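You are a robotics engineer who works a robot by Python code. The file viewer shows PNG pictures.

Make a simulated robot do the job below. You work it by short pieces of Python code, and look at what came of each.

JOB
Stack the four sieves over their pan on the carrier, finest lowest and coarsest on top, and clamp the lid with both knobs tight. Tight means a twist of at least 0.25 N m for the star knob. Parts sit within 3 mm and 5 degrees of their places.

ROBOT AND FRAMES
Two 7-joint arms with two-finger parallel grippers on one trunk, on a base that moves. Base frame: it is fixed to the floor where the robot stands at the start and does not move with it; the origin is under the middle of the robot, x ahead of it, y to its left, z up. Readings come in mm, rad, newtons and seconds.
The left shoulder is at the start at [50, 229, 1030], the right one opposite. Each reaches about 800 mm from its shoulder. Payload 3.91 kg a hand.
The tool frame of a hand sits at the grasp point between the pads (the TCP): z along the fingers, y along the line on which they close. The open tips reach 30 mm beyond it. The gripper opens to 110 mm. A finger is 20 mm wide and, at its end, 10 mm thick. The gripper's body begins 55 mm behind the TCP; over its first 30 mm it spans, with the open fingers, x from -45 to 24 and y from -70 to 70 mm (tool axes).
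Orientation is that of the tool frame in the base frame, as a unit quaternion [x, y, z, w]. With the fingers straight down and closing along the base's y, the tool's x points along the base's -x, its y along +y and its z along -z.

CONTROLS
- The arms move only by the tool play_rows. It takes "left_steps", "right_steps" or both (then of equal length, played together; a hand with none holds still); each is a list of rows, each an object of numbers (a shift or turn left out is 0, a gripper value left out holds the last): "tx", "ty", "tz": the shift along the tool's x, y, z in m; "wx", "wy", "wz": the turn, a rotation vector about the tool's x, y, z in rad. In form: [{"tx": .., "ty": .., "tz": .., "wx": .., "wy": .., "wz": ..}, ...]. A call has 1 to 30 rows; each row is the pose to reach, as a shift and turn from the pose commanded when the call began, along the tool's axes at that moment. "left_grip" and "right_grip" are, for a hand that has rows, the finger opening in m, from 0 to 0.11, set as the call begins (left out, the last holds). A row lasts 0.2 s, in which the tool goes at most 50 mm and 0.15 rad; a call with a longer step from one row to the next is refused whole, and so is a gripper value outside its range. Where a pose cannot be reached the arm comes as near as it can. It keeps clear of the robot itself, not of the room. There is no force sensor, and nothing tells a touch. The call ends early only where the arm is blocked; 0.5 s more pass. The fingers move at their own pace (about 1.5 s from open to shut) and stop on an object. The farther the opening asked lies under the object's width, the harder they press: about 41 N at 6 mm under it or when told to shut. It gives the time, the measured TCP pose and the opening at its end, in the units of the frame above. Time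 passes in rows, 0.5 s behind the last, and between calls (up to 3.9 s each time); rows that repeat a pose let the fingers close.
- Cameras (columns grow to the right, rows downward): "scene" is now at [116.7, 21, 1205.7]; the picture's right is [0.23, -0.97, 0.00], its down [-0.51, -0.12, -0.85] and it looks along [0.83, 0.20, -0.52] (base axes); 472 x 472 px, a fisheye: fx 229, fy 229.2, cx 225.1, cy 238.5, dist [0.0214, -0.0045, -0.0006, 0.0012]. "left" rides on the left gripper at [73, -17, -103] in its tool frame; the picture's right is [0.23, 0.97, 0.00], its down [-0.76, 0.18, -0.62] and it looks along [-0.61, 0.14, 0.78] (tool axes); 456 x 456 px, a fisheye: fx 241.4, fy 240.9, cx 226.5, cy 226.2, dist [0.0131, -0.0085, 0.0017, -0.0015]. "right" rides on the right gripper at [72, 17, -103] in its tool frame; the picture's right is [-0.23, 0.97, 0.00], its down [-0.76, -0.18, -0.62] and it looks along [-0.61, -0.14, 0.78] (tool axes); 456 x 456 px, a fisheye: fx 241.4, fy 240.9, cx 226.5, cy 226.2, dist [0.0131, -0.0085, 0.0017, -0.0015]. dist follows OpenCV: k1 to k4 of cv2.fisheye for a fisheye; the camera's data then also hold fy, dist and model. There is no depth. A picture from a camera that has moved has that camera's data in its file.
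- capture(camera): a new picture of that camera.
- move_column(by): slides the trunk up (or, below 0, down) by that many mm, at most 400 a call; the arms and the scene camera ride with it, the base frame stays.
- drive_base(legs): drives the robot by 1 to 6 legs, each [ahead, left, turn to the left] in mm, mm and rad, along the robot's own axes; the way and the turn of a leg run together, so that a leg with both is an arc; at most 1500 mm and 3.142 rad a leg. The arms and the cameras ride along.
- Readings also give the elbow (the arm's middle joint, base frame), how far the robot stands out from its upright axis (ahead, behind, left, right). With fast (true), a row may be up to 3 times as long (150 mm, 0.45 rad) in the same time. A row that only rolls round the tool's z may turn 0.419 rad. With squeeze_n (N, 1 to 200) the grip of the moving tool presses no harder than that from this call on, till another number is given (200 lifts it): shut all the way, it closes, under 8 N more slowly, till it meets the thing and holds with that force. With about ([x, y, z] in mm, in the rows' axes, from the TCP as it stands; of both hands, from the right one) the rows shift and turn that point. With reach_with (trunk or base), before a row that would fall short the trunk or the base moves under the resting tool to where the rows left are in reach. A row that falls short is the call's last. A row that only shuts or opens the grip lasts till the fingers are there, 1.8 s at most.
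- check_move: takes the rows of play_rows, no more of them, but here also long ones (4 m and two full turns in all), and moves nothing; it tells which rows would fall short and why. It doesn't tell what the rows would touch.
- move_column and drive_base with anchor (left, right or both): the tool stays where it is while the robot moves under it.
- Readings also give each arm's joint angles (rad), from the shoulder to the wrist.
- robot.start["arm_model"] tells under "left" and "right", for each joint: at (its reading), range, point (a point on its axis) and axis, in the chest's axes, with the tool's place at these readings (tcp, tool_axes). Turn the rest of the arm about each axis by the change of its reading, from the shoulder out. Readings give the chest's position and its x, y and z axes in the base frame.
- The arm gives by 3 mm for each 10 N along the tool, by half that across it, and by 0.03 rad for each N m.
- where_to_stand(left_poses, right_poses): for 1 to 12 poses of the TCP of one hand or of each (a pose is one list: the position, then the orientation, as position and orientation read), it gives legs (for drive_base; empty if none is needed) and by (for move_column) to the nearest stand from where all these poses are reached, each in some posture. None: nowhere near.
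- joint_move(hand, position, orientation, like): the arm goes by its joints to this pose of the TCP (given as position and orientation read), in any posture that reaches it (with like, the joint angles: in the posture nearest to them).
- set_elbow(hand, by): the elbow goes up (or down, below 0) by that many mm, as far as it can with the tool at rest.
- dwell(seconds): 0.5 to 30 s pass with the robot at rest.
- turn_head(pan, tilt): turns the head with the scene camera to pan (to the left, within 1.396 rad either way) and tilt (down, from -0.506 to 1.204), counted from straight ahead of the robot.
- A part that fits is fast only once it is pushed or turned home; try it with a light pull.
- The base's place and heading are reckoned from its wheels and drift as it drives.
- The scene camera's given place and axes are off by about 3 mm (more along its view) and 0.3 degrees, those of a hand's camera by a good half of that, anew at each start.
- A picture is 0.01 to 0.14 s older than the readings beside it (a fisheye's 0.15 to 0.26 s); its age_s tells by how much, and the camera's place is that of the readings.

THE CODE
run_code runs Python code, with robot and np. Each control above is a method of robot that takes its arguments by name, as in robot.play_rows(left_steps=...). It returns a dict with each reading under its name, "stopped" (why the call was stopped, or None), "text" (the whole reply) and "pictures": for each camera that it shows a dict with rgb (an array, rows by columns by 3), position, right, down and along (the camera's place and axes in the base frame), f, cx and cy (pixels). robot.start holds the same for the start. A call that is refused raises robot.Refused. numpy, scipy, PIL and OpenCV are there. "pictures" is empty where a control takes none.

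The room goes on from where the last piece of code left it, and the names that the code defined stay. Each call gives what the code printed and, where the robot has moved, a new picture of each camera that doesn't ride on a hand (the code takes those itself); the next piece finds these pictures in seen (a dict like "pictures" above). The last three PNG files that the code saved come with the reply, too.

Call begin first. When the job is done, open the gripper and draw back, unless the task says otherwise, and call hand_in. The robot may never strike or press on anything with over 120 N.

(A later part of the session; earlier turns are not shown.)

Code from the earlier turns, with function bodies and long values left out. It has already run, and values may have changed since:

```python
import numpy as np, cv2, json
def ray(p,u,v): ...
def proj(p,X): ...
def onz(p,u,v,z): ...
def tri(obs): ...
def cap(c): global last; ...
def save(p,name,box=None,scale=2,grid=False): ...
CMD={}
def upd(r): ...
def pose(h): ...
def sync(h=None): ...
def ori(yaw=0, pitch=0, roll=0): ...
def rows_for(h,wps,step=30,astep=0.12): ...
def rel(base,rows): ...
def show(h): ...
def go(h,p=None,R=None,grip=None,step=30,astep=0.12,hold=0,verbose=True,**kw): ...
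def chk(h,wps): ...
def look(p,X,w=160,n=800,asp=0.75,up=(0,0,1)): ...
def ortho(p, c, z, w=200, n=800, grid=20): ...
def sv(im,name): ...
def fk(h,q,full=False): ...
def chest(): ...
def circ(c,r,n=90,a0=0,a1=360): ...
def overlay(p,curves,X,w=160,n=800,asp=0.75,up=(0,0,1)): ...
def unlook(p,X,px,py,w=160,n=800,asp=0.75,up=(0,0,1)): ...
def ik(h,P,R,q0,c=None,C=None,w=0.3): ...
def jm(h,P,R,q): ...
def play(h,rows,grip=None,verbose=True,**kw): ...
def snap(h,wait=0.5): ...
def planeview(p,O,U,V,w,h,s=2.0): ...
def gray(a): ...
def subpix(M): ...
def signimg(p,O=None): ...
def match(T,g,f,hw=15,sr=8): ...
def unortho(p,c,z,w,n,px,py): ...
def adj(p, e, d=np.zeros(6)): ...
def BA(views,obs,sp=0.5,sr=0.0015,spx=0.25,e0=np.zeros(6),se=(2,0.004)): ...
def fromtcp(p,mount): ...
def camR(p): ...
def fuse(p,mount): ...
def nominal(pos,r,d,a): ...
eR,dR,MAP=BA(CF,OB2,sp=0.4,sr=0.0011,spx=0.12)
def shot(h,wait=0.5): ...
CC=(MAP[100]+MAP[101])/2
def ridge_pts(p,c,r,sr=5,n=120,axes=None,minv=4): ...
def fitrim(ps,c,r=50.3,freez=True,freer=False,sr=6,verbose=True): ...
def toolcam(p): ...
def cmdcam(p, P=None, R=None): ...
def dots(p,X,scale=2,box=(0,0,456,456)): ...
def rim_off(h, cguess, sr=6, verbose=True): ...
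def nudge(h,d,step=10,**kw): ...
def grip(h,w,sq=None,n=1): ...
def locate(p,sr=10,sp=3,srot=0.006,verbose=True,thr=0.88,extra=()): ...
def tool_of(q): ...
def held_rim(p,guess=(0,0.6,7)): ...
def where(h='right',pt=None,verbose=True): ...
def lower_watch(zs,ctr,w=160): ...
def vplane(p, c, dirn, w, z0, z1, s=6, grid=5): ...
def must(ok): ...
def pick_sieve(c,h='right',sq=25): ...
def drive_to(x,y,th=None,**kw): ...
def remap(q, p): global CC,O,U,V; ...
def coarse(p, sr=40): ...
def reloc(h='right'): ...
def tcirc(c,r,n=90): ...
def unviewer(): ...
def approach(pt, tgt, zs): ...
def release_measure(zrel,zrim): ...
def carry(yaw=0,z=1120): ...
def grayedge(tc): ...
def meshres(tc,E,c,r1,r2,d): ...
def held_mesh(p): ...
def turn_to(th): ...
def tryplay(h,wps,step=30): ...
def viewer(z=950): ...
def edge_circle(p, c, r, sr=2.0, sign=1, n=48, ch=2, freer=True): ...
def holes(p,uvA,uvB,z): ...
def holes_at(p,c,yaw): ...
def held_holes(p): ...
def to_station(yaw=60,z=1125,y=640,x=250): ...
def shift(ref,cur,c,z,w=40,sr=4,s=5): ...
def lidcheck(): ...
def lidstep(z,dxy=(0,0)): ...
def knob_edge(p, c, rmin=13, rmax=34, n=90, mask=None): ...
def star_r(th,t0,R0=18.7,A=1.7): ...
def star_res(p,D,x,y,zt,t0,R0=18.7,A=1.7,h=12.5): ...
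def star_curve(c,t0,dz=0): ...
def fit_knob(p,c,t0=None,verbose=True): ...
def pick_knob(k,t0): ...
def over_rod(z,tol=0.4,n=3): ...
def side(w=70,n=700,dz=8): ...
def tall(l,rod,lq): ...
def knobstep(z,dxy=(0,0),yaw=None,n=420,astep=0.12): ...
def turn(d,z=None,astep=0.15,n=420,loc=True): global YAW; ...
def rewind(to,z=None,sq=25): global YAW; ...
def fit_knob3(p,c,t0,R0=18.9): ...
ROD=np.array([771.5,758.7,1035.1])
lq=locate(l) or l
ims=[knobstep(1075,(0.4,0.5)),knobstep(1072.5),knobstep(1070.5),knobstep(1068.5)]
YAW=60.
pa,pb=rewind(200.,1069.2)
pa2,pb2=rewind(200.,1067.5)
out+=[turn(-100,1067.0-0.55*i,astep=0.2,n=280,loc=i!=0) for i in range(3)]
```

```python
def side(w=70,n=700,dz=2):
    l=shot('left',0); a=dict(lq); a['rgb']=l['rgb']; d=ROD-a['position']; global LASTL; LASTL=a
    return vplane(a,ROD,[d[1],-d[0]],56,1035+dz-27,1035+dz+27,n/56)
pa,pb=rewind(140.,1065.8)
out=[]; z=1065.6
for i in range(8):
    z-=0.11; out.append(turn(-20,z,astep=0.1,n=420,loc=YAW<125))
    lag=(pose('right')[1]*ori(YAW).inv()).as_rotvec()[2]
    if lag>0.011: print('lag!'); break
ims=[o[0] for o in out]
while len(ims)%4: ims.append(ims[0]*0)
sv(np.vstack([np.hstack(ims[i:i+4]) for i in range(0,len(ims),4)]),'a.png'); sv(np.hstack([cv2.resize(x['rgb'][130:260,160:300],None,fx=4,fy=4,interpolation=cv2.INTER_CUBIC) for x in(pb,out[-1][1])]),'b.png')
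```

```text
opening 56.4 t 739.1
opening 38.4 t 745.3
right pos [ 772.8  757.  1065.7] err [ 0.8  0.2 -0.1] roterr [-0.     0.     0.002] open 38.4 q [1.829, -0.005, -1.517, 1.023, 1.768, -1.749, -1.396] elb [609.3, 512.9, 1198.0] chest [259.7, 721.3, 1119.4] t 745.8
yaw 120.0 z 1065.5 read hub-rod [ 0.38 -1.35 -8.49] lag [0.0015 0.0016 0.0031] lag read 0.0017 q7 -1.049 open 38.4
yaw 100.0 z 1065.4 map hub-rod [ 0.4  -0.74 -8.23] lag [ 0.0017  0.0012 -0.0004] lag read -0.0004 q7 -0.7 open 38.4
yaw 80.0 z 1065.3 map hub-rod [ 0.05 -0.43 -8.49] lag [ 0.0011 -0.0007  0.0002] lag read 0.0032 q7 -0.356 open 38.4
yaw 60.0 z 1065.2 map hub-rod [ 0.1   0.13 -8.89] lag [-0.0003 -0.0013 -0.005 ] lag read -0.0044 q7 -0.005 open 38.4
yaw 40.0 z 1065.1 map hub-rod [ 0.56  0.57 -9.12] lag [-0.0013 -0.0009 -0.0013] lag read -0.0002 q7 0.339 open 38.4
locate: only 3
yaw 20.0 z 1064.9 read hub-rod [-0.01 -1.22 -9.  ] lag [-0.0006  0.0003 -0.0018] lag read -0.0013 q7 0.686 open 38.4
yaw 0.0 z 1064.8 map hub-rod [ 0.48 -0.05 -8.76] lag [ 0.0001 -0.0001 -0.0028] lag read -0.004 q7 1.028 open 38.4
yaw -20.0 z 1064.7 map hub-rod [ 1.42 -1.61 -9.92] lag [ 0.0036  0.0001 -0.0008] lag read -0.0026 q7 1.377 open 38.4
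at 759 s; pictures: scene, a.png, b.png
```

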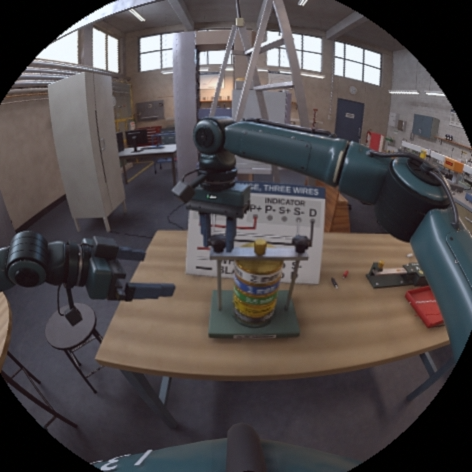

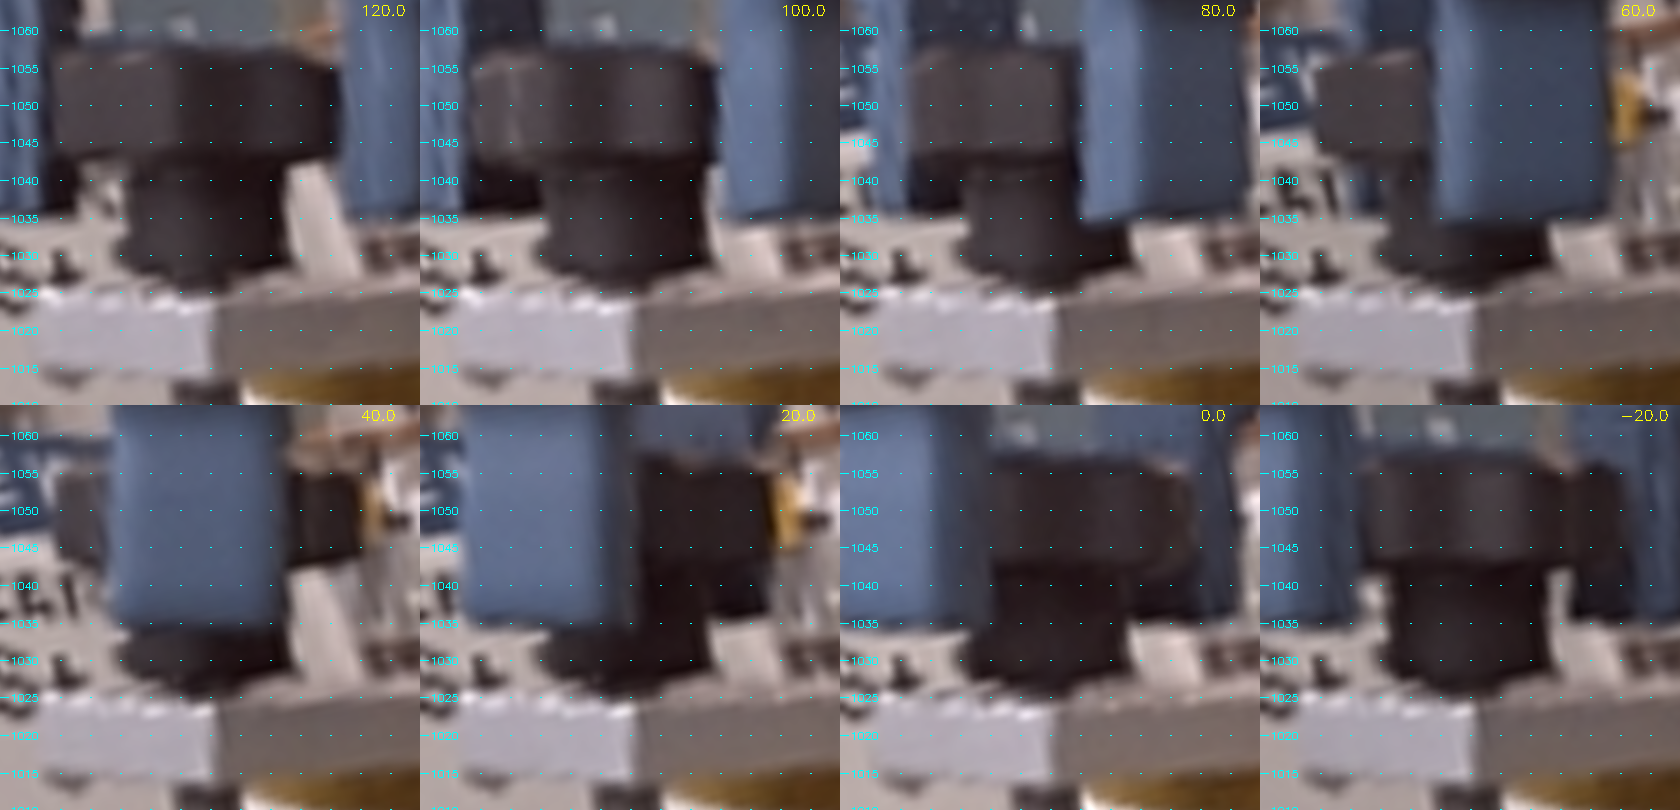

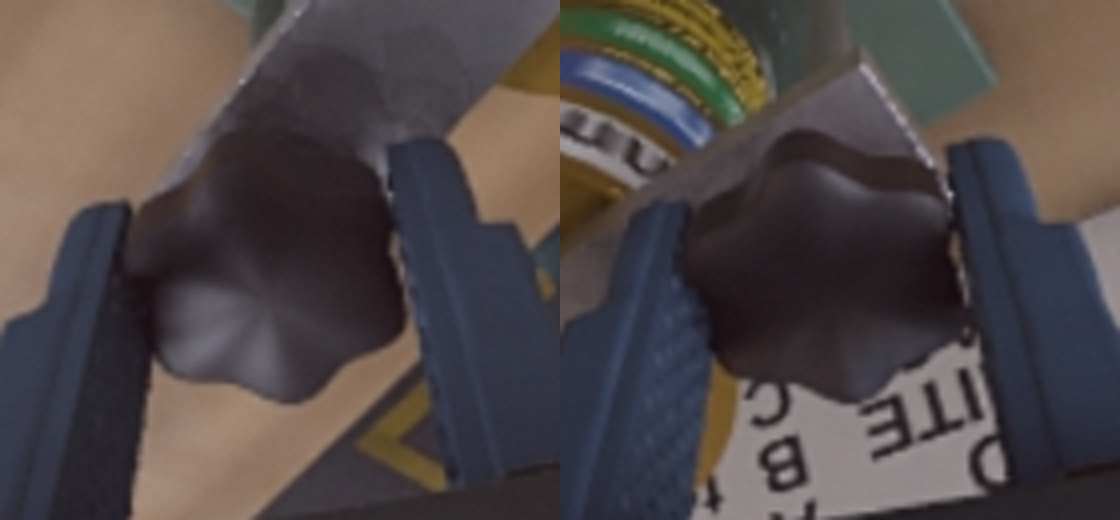

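```python
print(lq['position'])
must(go('left',CMD['left'][0]+[0,0,1027.5-lq['position'][2]],step=5))
l=shot('left'); lq=locate(l) or l; print(lq['position'])
sv(look(lq,[ROD[0],ROD[1]-50,1032],130,1300,0.4),'b.png')
out=[]
for i in range(4):
    z-=0.1; out.append(turn(-20,z,astep=0.1,n=420))
    lag=(pose('right')[1]*ori(YAW).inv()).as_rotvec()[2]
    if lag>0.011: print('lag!'); break
sv(np.hstack([o[0] for o in out]),'a.png')
```

```text
[ 575.9168127   965.60955602 1040.57899701]
left pos [ 672.6  884.6 1037.6] err [0.7 1.3 0.7] roterr [0.002 0.001 0.   ] open 110.1 q [1.625, 1.393, -1.567, 2.405, 1.333, -0.579, 0.333] elb [388.1, 1250.6, 1121.1] chest [260.2, 722.0, 1118.6] t 759.5
locate n 11 rms 0.2 d [0.1  0.51 0.78] [-4.   0.3  4.7]
[ 576.16419183  967.08228309 1027.68296025]
yaw -40.0 z 1064.6 map hub-rod [ 1.17 -0.76 -9.74] lag [0.0003 0.0007 0.001 ] lag read 0.0002 q7 1.71 open 38.4
yaw -60.0 z 1064.5 map hub-rod [  1.2   -1.15 -10.2 ] lag [0.0011 0.0005 0.0015] lag read -0.0 q7 2.058 open 38.4
yaw -80.0 z 1064.4 map hub-rod [  1.01  -0.45 -10.27] lag [-0.001   0.0005 -0.0029] lag read -0.0004 q7 2.4 open 38.4
yaw -100.0 z 1064.3 map hub-rod [  0.68  -0.09 -10.21] lag [-0.0023 -0.0002 -0.0044] lag read -0.0024 q7 2.737 open 38.4
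at 767 s; pictures: scene, b.png, a.png
```

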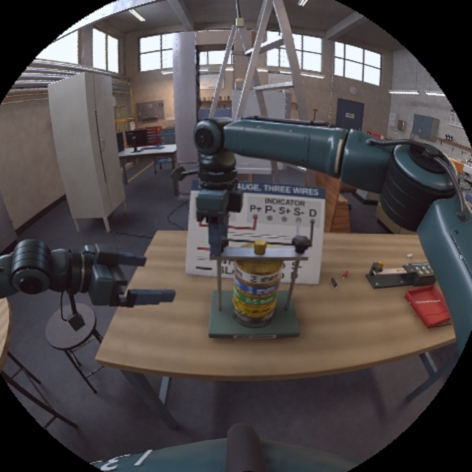

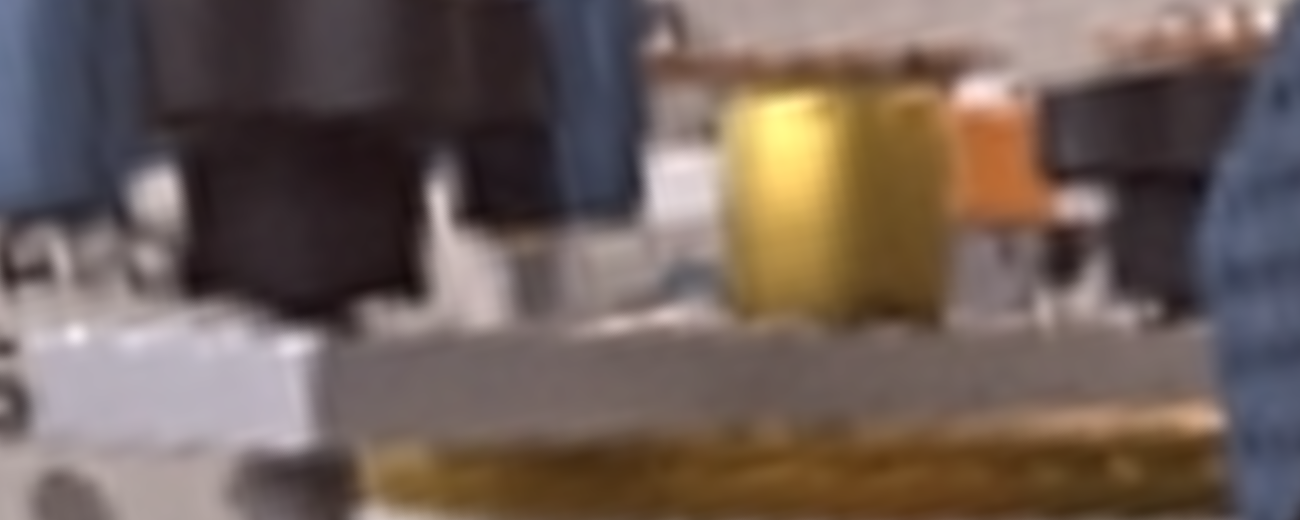

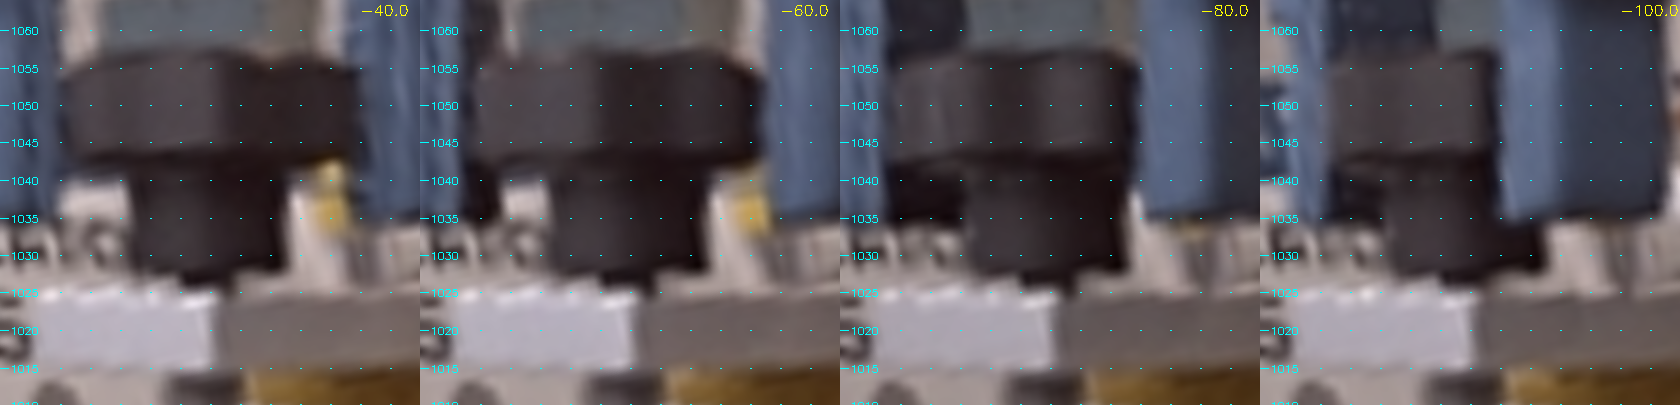

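```python
def stroke(z0,steps,pitch=1.3,astep=0.15,stop=0.011):
    out=[]; z=z0
    for d in steps:
        z-=pitch*d/360; out.append(turn(-d,z,astep=astep,n=420,loc=YAW-d<105))
        lag=(pose('right')[1]*ori(YAW).inv()).as_rotvec()[2]
        if lag>stop: print('lag!'); break
    ims=[o[0] for o in out]
    while len(ims)%4: ims.append(ims[0]*0)
    sv(np.vstack([np.hstack(ims[i:i+4]) for i in range(0,len(ims),4)]),'a.png')
    sv(np.hstack([cv2.resize(x['rgb'][130:260,160:300],None,fx=4,fy=4,interpolation=cv2.INTER_CUBIC) for x in(pb,out[-1][1])]),'b.png')
    return out
pa,pb=rewind(200.,1065.5)
out=stroke(1065.4,[60,40,40,40,30,30,30,30])
```

```text
opening 55.5 t 767.4
opening 38.3 t 774.6
right pos [ 771.6  756.5 1066.1] err [-0.4 -0.3  0.6] roterr [-0.002 -0.002  0.003] open 38.3 q [1.801, -0.009, -1.464, 1.023, 1.716, -1.78, -2.435] elb [608.3, 512.8, 1193.3] chest [259.8, 722.0, 1117.6] t 775.1
yaw 140.0 z 1065.2 read hub-rod [-0.28 -1.96 -8.1 ] lag [-0.001   0.0026 -0.0027] lag read -0.0023 q7 -1.391 open 38.3
yaw 100.0 z 1065.0 map hub-rod [ 0.29 -1.01 -8.26] lag [ 0.0011  0.0021 -0.0004] lag read -0.0004 q7 -0.703 open 38.3
yaw 60.0 z 1064.9 map hub-rod [-0.04 -0.04 -8.73] lag [ 0.0004  0.0013 -0.0027] lag read -0.0017 q7 -0.005 open 38.3
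locate: only 3
yaw 20.0 z 1064.8 read hub-rod [ 0.31 -0.95 -8.97] lag [ 0.0037  0.0011 -0.0022] lag read -0.0013 q7 0.686 open 38.3
locate: only 2
yaw -10.0 z 1064.6 read hub-rod [ 0.19 -0.25 -8.63] lag [ 0.0047  0.0005 -0.002 ] lag read -0.0017 q7 1.204 open 38.3
yaw -40.0 z 1064.5 map hub-rod [ 1.1  -0.3  -9.57] lag [ 0.0044 -0.0011 -0.0025] lag read -0.0023 q7 1.721 open 38.3
yaw -70.0 z 1064.4 map hub-rod [  0.84  -0.15 -10.04] lag [ 0.0013 -0.0038 -0.0021] lag read -0.0009 q7 2.234 open 38.3
yaw -100.0 z 1064.3 map hub-rod [  0.76   0.17 -10.21] lag [-0.0024 -0.0039 -0.0071] lag read -0.0053 q7 2.747 open 38.3
at 789 s; pictures: scene, a.png, b.png
```

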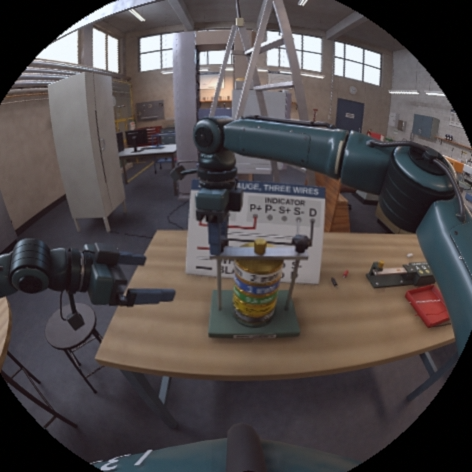

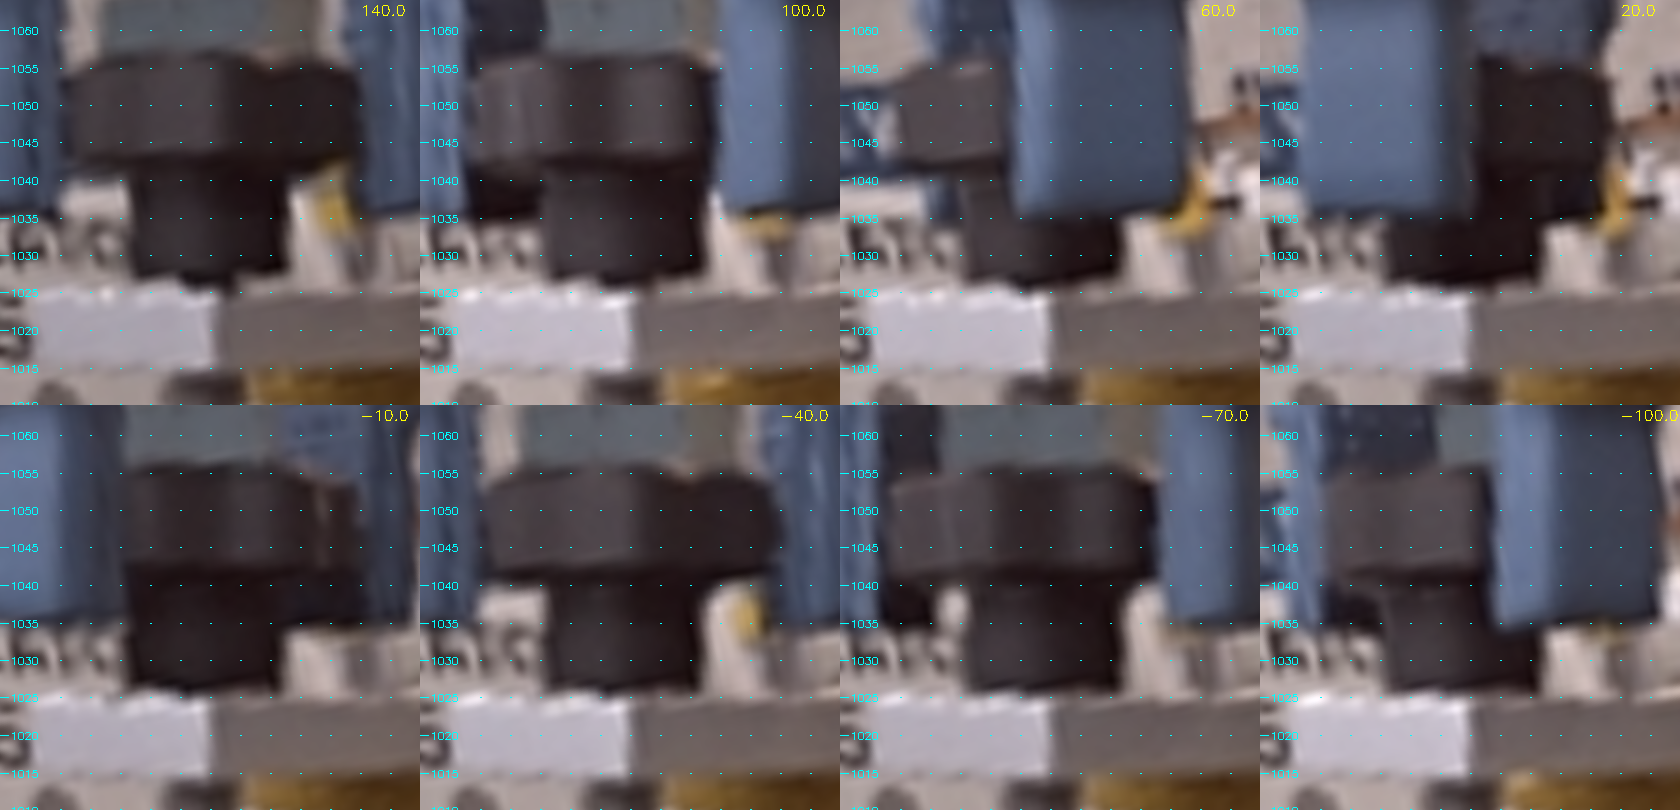

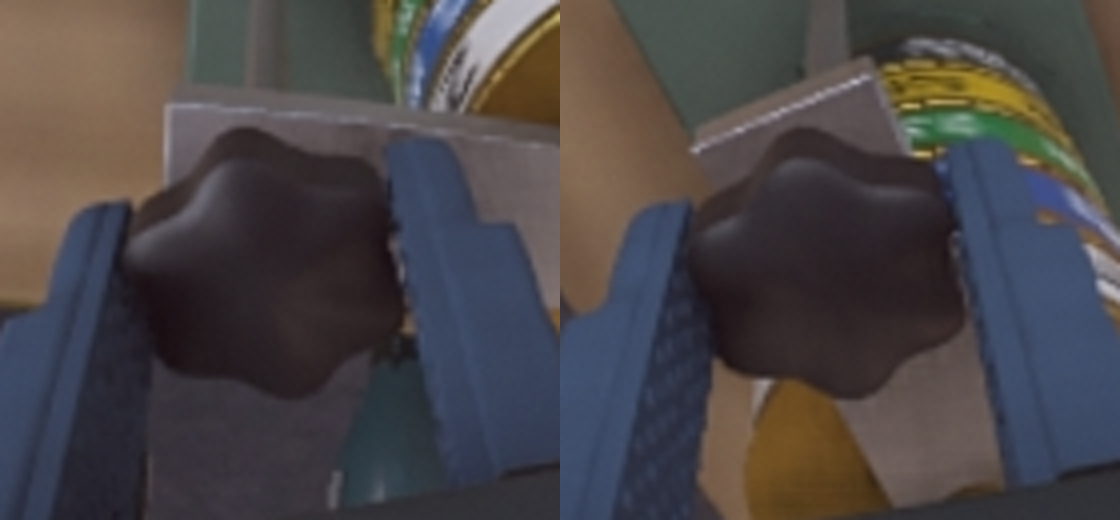

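```python
RODL=ROD.copy(); XYL=CMD['right'][0][:2].copy()
def set_viewer(P,yaw):
    global lq
    tryplay('left',[(P,ori(yaw,60))],15); l=shot('left'); lq=locate(l) or l
def switch(rod,ztcp,yaw_go,xy=None):
    global ROD,YAW
    grip('right',60,None,2); must(nudge('right',[0,0,45],step=12))
    P=CMD['right'][0].copy(); k=max(1,int(np.ceil(abs(np.radians(80-YAW))/0.3)))
    must(play('right',[(P,ori(YAW+(80-YAW)*i/k)) for i in range(1,k+1)],verbose=False)); YAW=80.
    ROD=rod.copy(); xy=rod[:2] if xy is None else xy
    must(go('right',[xy[0],xy[1],P[2]],step=20,verbose=False)); must(go('right',[xy[0],xy[1],ztcp+25],step=8,verbose=False))
    X,q=where(pt=[0.1,0.8,39]); e=(X-ROD)[:2]; print('e',e); assert np.hypot(*e)<4
    must(go('right',[xy[0]-e[0],xy[1]-e[1],ztcp],step=5,verbose=False))
    X,q=where(pt=[0.1,0.8,39]); print('hub-rod',(X-ROD).round(2))
    return q
RODR=MAP[100].copy()
q=switch(RODR,1067.0,80)
set_viewer([CC[0]-103,CC[1]+137,1037],-47); print(lq['position'])
k,t0=fit_knob(q,[RODR[0],RODR[1],1055]); 
sv(np.hstack([side(n=560)[:540],cv2.resize(dots(q,np.vstack([star_curve([RODR[0],RODR[1],1055],20),star_curve([RODR[0],RODR[1],1055],20,-12.5)]),4,(160,130,300,265)),(560,540))]),'a.png')
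```

```text
opening 60.5 t 790.4
locate n 18 rms 0.06 d [ 0.94  0.3  -0.26] [ 0.   1.2 -2.2]
held [ 0.1  0.8 39. ] in map [ 773.57  588.7  1053.85] minus centre [  0.72 -84.38] tilt [ 0.0016 -0.0013 -0.0011]
e [-0.25446696  0.87180193]
locate n 17 rms 0.02 d [1.02 0.17 0.22] [ 0.5  1.9 -0.8]
held [ 0.1  0.8 39. ] in map [ 774.47  588.7  1028.04] minus centre [  1.62 -84.37] tilt [ 0.0017 -0.0009 -0.0006]
hub-rod [ 0.65  0.88 -7.15]
left pos [ 668.3  809.8 1038.8] err [-1.6 -0.3  1.8] roterr [-0.     0.001 -0.003] open 110.1 q [1.606, 1.11, -1.539, 2.443, 0.939, -0.742, 0.827] elb [468.0, 1215.9, 1126.1] chest [258.8, 721.7, 1118.7] t 802.1
locate n 14 rms 0.17 d [ 1.11 -0.42  0.54] [-2.6 -1.7  5.1]
[ 571.58640117  890.34711301 1028.4952329 ]
knob [ 774.39  588.34 1055.  ] lobe az 19.6 R0 18.88 med 0.17
at 803 s; pictures: scene, a.png
```

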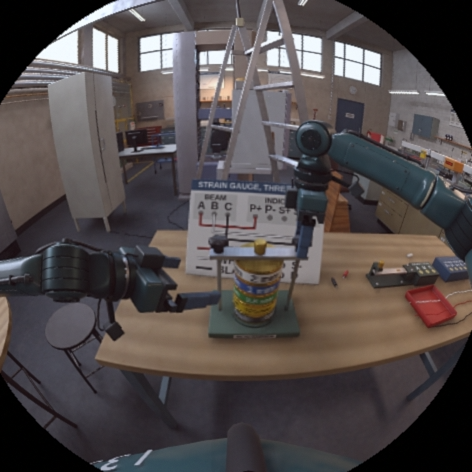

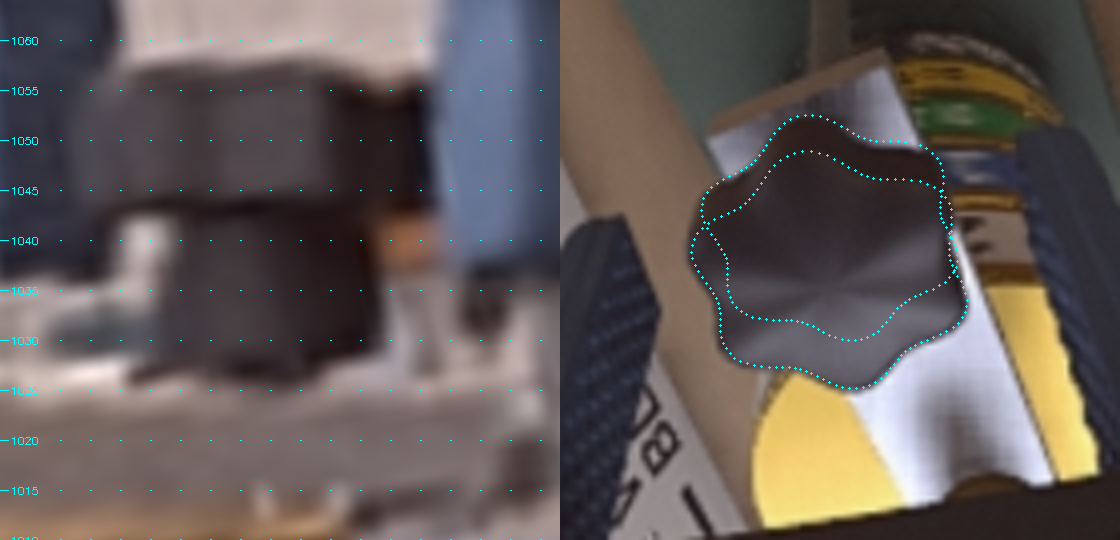

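```python
grip('right',0,25,5); pb=shot('right')
out=stroke(1066.9,[90,90],1.5,0.2)
pa,pb=rewind(200.,1066.2)
out=stroke(1066.1,[100,80,60,60],1.5,0.2)
```

```text
opening 38.6 t 804.5
yaw -10.0 z 1066.5 map hub-rod [ 1.8   0.08 -7.99] lag [-0.0011 -0.0011 -0.0044] lag read -0.0037 q7 1.08 open 38.6
yaw -100.0 z 1066.2 map hub-rod [ 0.03 -0.36 -8.29] lag [-0.0038 -0.0012 -0.0075] lag read -0.0053 q7 2.627 open 38.6
opening 56.4 t 810.6
opening 38.7 t 817.8
right pos [ 774.7  587.4 1066.3] err [0.6 0.4 0.1] roterr [-0.002  0.002  0.001] open 38.7 q [1.775, 0.476, -1.443, 1.386, 1.712, -1.819, -2.553] elb [589.4, 365.5, 1178.9] chest [260.1, 722.0, 1118.8] t 818.3
yaw 100.0 z 1065.7 map hub-rod [ 0.55 -0.98 -7.63] lag [-0.0019  0.002  -0.0041] lag read -0.0032 q7 -0.817 open 38.7
locate: only 2
yaw 20.0 z 1065.3 read hub-rod [-1.62  0.35 -8.38] lag [-0.0003  0.0044 -0.0028] lag read -0.0033 q7 0.567 open 38.7
yaw -40.0 z 1065.1 map hub-rod [ 0.54  0.24 -9.15] lag [ 0.002   0.004  -0.0073] lag read -0.0086 q7 1.606 open 38.7
yaw -100.0 z 1064.8 map hub-rod [ 0.26  1.22 -9.34] lag [ 0.0014 -0.002  -0.0018] lag read 0.0004 q7 2.623 open 38.7
at 828 s; pictures: scene, a.png, b.png
```

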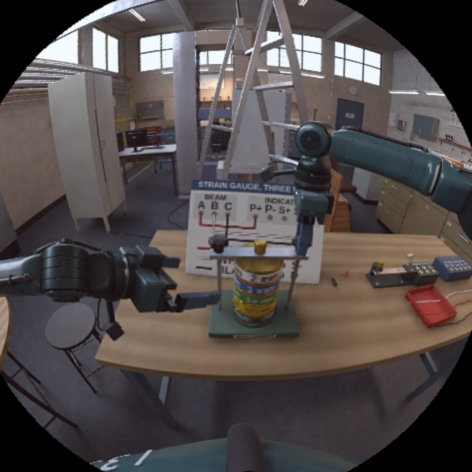

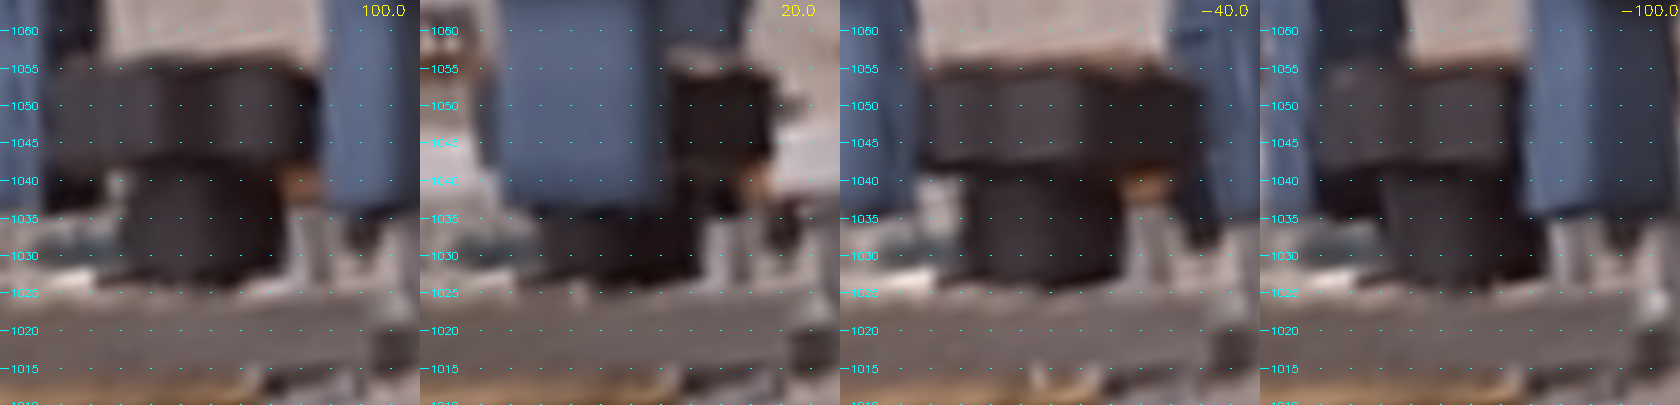

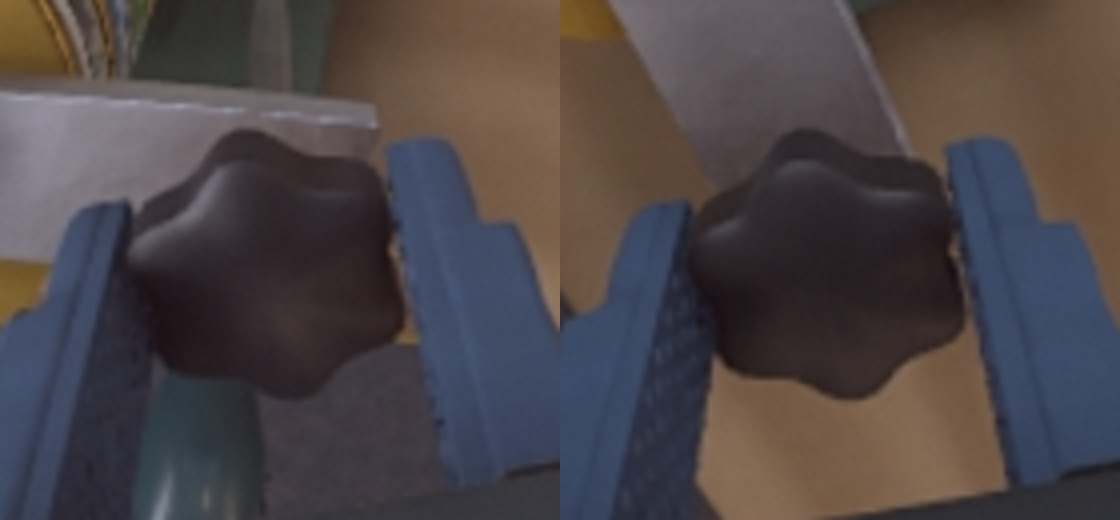

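```python
pa,pb=rewind(140.,1064.8)
out=stroke(1064.7,[40,20,20,20,20,20,15,15],1.5,0.1,stop=0.008)
sv(look(LASTL,[CC[0],CC[1]+20,1025],200,1400,0.35),'c.png')
```

```text
opening 55.5 t 828.3
opening 38.6 t 834.8
right pos [ 774.9  587.5 1065.3] err [0.8 0.5 0.5] roterr [ 0.002 -0.001  0.002] open 38.6 q [1.801, 0.482, -1.482, 1.388, 1.742, -1.796, -1.51] elb [584.3, 366.0, 1186.4] chest [260.1, 722.4, 1117.4] t 835.3
yaw 100.0 z 1064.5 map hub-rod [ 0.5  -0.4  -8.29] lag [ 0.0024  0.0018 -0.0025] lag read -0.0004 q7 -0.822 open 38.6
yaw 80.0 z 1064.5 map hub-rod [-0.04 -0.67 -8.84] lag [ 0.003  -0.0024 -0.0042] lag read -0.004 q7 -0.469 open 38.6
yaw 60.0 z 1064.4 map hub-rod [ 0.02 -0.12 -8.95] lag [ 0.0015 -0.0027 -0.005 ] lag read -0.0044 q7 -0.126 open 38.6
yaw 40.0 z 1064.3 map hub-rod [ 0.42  0.03 -9.36] lag [-0.0004 -0.0026 -0.0031] lag read -0.0021 q7 0.222 open 38.6
locate: only 2
yaw 20.0 z 1064.2 read hub-rod [-0.26  0.48 -9.66] lag [-0.003  -0.003  -0.0037] lag read -0.0033 q7 0.574 open 38.6
yaw 0.0 z 1064.1 map hub-rod [ 0.55  0.55 -9.48] lag [-0.0059 -0.0004 -0.0026] lag read 0.0 q7 0.911 open 38.6
yaw -15.0 z 1064.1 map hub-rod [ 1.08  0.3  -9.47] lag [-0.0061  0.0037 -0.007 ] lag read -0.005 q7 1.176 open 38.6
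yaw -30.0 z 1064.0 map hub-rod [  1.04  -0.29 -10.03] lag [-0.0035  0.0031 -0.0002] lag read 0.0016 q7 1.424 open 38.6
at 849 s; pictures: scene, a.png, b.png, c.png
```

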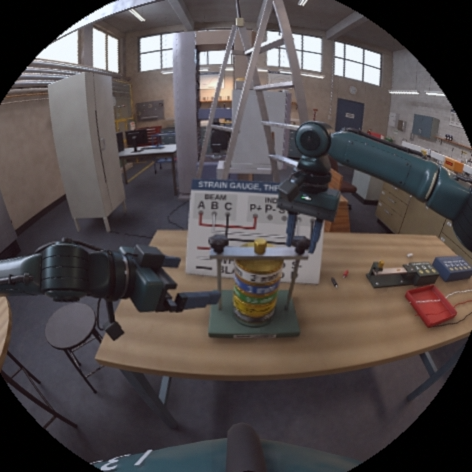

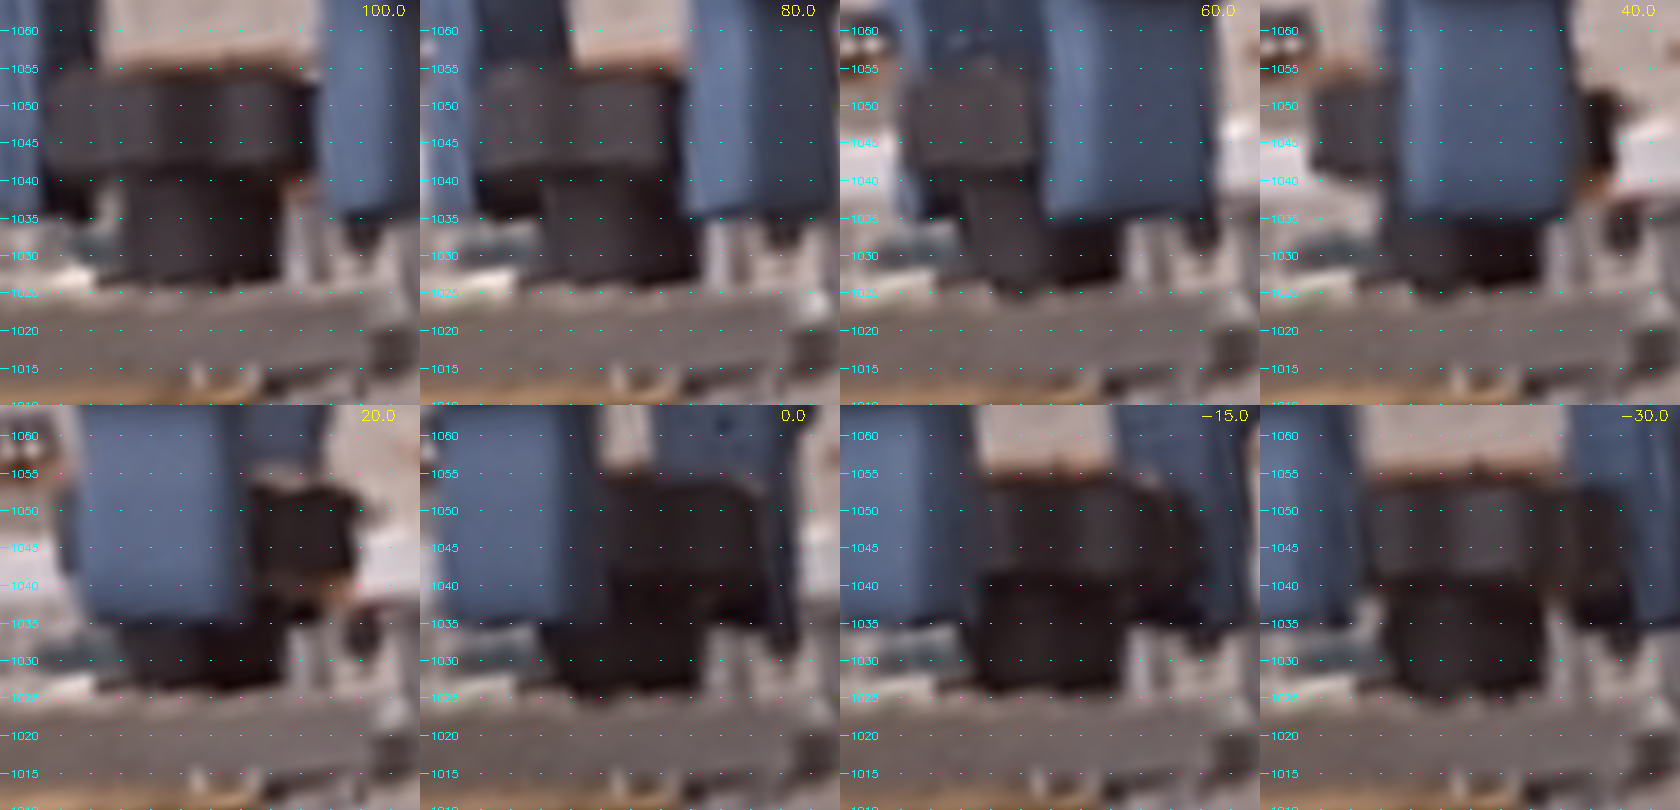

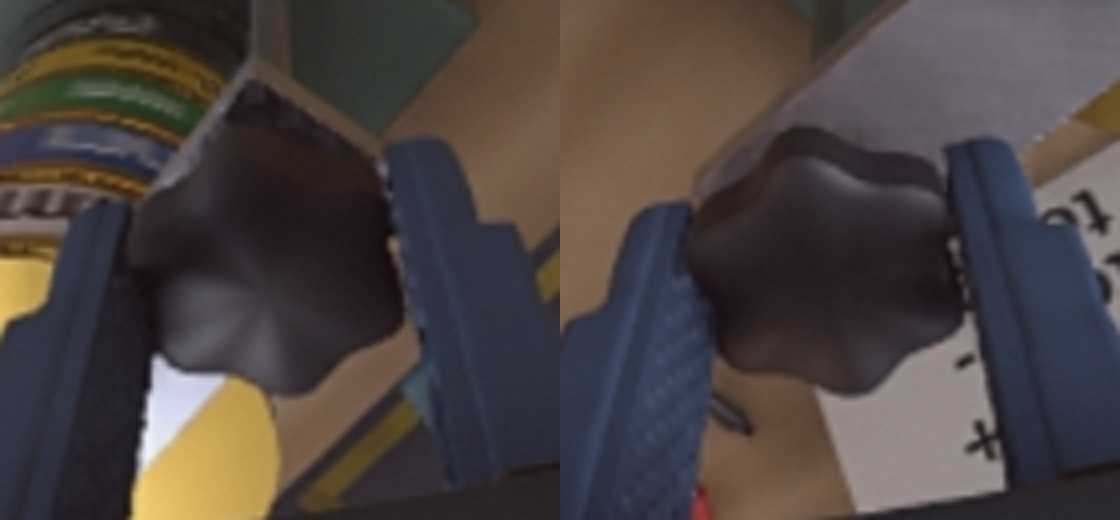

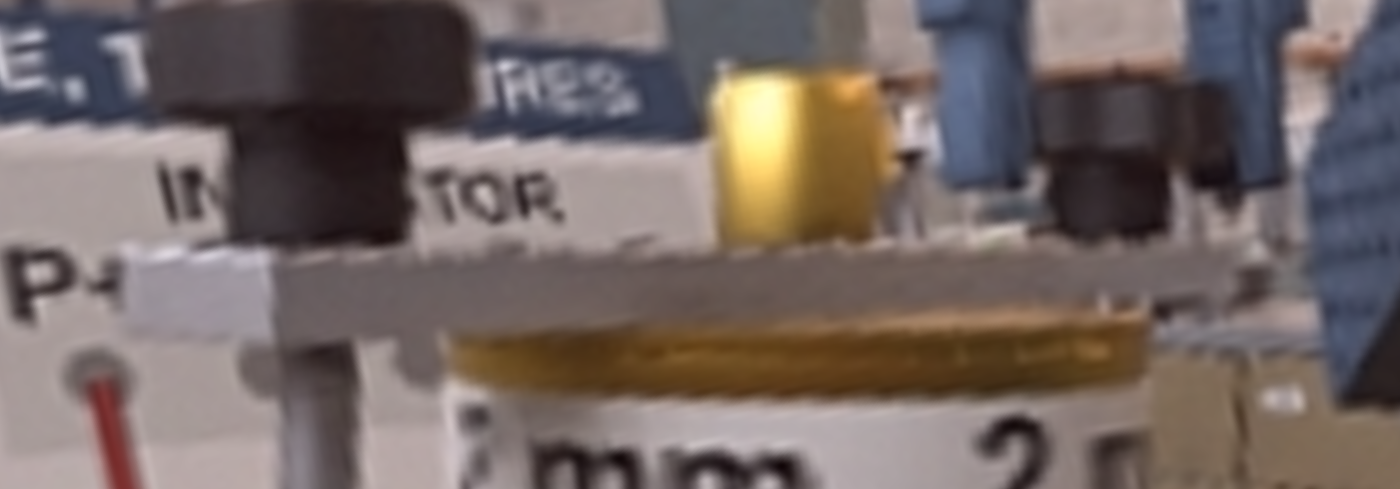

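```python
BREF=dict(LASTL)
def barshift(a,ref=None):
    ref=BREF if ref is None else ref; out=[]
    for X_,w in((RODL+[-5,12,-14],26),(np.array([CC[0],CC[1],1040]),34),(np.array([CC[0]-30,CC[1]+30,990]),40),(MAP[18],50)):
        T=gray(look(ref,X_,w,w*8,1)); I=gray(look(a,X_,w+6,(w+6)*8,1))
        sc,u_,v_=subpix(cv2.matchTemplate(I,T,cv2.TM_CCOEFF_NORMED)); out.append((round((u_-24)/8,2),round(-(v_-24)/8,2)))
    return [(float(a_),float(b_)) for a_,b_ in out]
def fine(n,d=10,stop=0.008,pitch=1.5):
    out=[]
    for i in range(n):
        if YAW-d<-112: print('end of roll'); break
        out.append(turn(-d,CMD['right'][0][2]-pitch*d/360,astep=0.06,n=420)); print('    bar end, lid knob, sieve, sign:',barshift(LASTL))
        lag=(pose('right')[1]*ori(YAW).inv()).as_rotvec()[2]
        if lag>stop: print('lag!'); break
    ims=[o[0] for o in out][-8:]
    while len(ims)%4: ims.append(ims[0]*0)
    sv(np.vstack([np.hstack(ims[i:i+4]) for i in range(0,len(ims),4)]),'a.png')
    sv(np.hstack([cv2.resize(x['rgb'][130:260,160:300],None,fx=4,fy=4,interpolation=cv2.INTER_CUBIC) for x in(pb,out[0][1],out[-1][1])]),'b.png')
    return out
out=fine(7)
```

```text
yaw -40.0 z 1064.0 map hub-rod [ 0.85 -0.21 -9.9 ] lag [-0.0042  0.0036  0.0042] lag read 0.0066 q7 1.592 open 38.6
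    bar end, lid knob, sieve, sign: [(-0.029999999329447746, 0.009999999776482582), (-0.11999999731779099, 0.029999999329447746), (-0.09000000357627869, 0.019999999552965164), (-0.09000000357627869, 0.009999999776482582)]
yaw -50.0 z 1063.9 map hub-rod [ 0.67 -0.29 -9.99] lag [-0.0036  0.0032 -0.0032] lag read -0.0028 q7 1.773 open 38.6
    bar end, lid knob, sieve, sign: [(-0.009999999776482582, 0.05999999865889549), (-0.14000000059604645, 0.05000000074505806), (-0.10000000149011612, 0.05000000074505806), (-0.07999999821186066, 0.029999999329447746)]
yaw -60.0 z 1063.9 map hub-rod [  0.43  -0.39 -10.14] lag [-0.0028  0.0022  0.0035] lag read 0.0017 q7 1.937 open 38.6
    bar end, lid knob, sieve, sign: [(0.05000000074505806, 0.2800000011920929), (0.1899999976158142, 0.25999999046325684), (0.1899999976158142, 0.27000001072883606), (0.07999999821186066, 0.30000001192092896)]
yaw -70.0 z 1063.8 map hub-rod [ 0.14  0.03 -9.97] lag [-0.0038  0.0009  0.0035] lag read 0.0036 q7 2.11 open 38.6
    bar end, lid knob, sieve, sign: [(0.029999999329447746, 0.6100000143051147), (0.28999999165534973, 0.30000001192092896), (0.3199999928474426, 0.2800000011920929), (0.18000000715255737, 0.33000001311302185)]
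yaw -80.0 z 1063.8 map hub-rod [ -0.07   0.27 -10.06] lag [-0.0043  0.0001  0.0033] lag read 0.0053 q7 2.283 open 38.6
    bar end, lid knob, sieve, sign: [(0.03999999910593033, 0.6200000047683716), (0.25, 0.30000001192092896), (0.3499999940395355, 0.3199999928474426), (0.20000000298023224, 0.3499999940395355)]
yaw -90.0 z 1063.7 map hub-rod [ 0.01  0.23 -9.92] lag [-0.0028  0.0011 -0.0052] lag read -0.0042 q7 2.457 open 38.6
    bar end, lid knob, sieve, sign: [(0.05000000074505806, 0.6499999761581421), (0.30000001192092896, 0.3499999940395355), (0.3700000047683716, 0.3499999940395355), (0.20000000298023224, 0.3799999952316284)]
yaw -100.0 z 1063.7 map hub-rod [  0.07   0.53 -10.05] lag [-0.0035  0.0016  0.0009] lag read 0.0032 q7 2.623 open 38.6
    bar end, lid knob, sieve, sign: [(-0.029999999329447746, 0.3799999952316284), (0.029999999329447746, 0.20000000298023224), (0.07999999821186066, 0.1599999964237213), (-0.019999999552965164, 0.11999999731779099)]
at 859 s; pictures: scene, a.png, b.png
```

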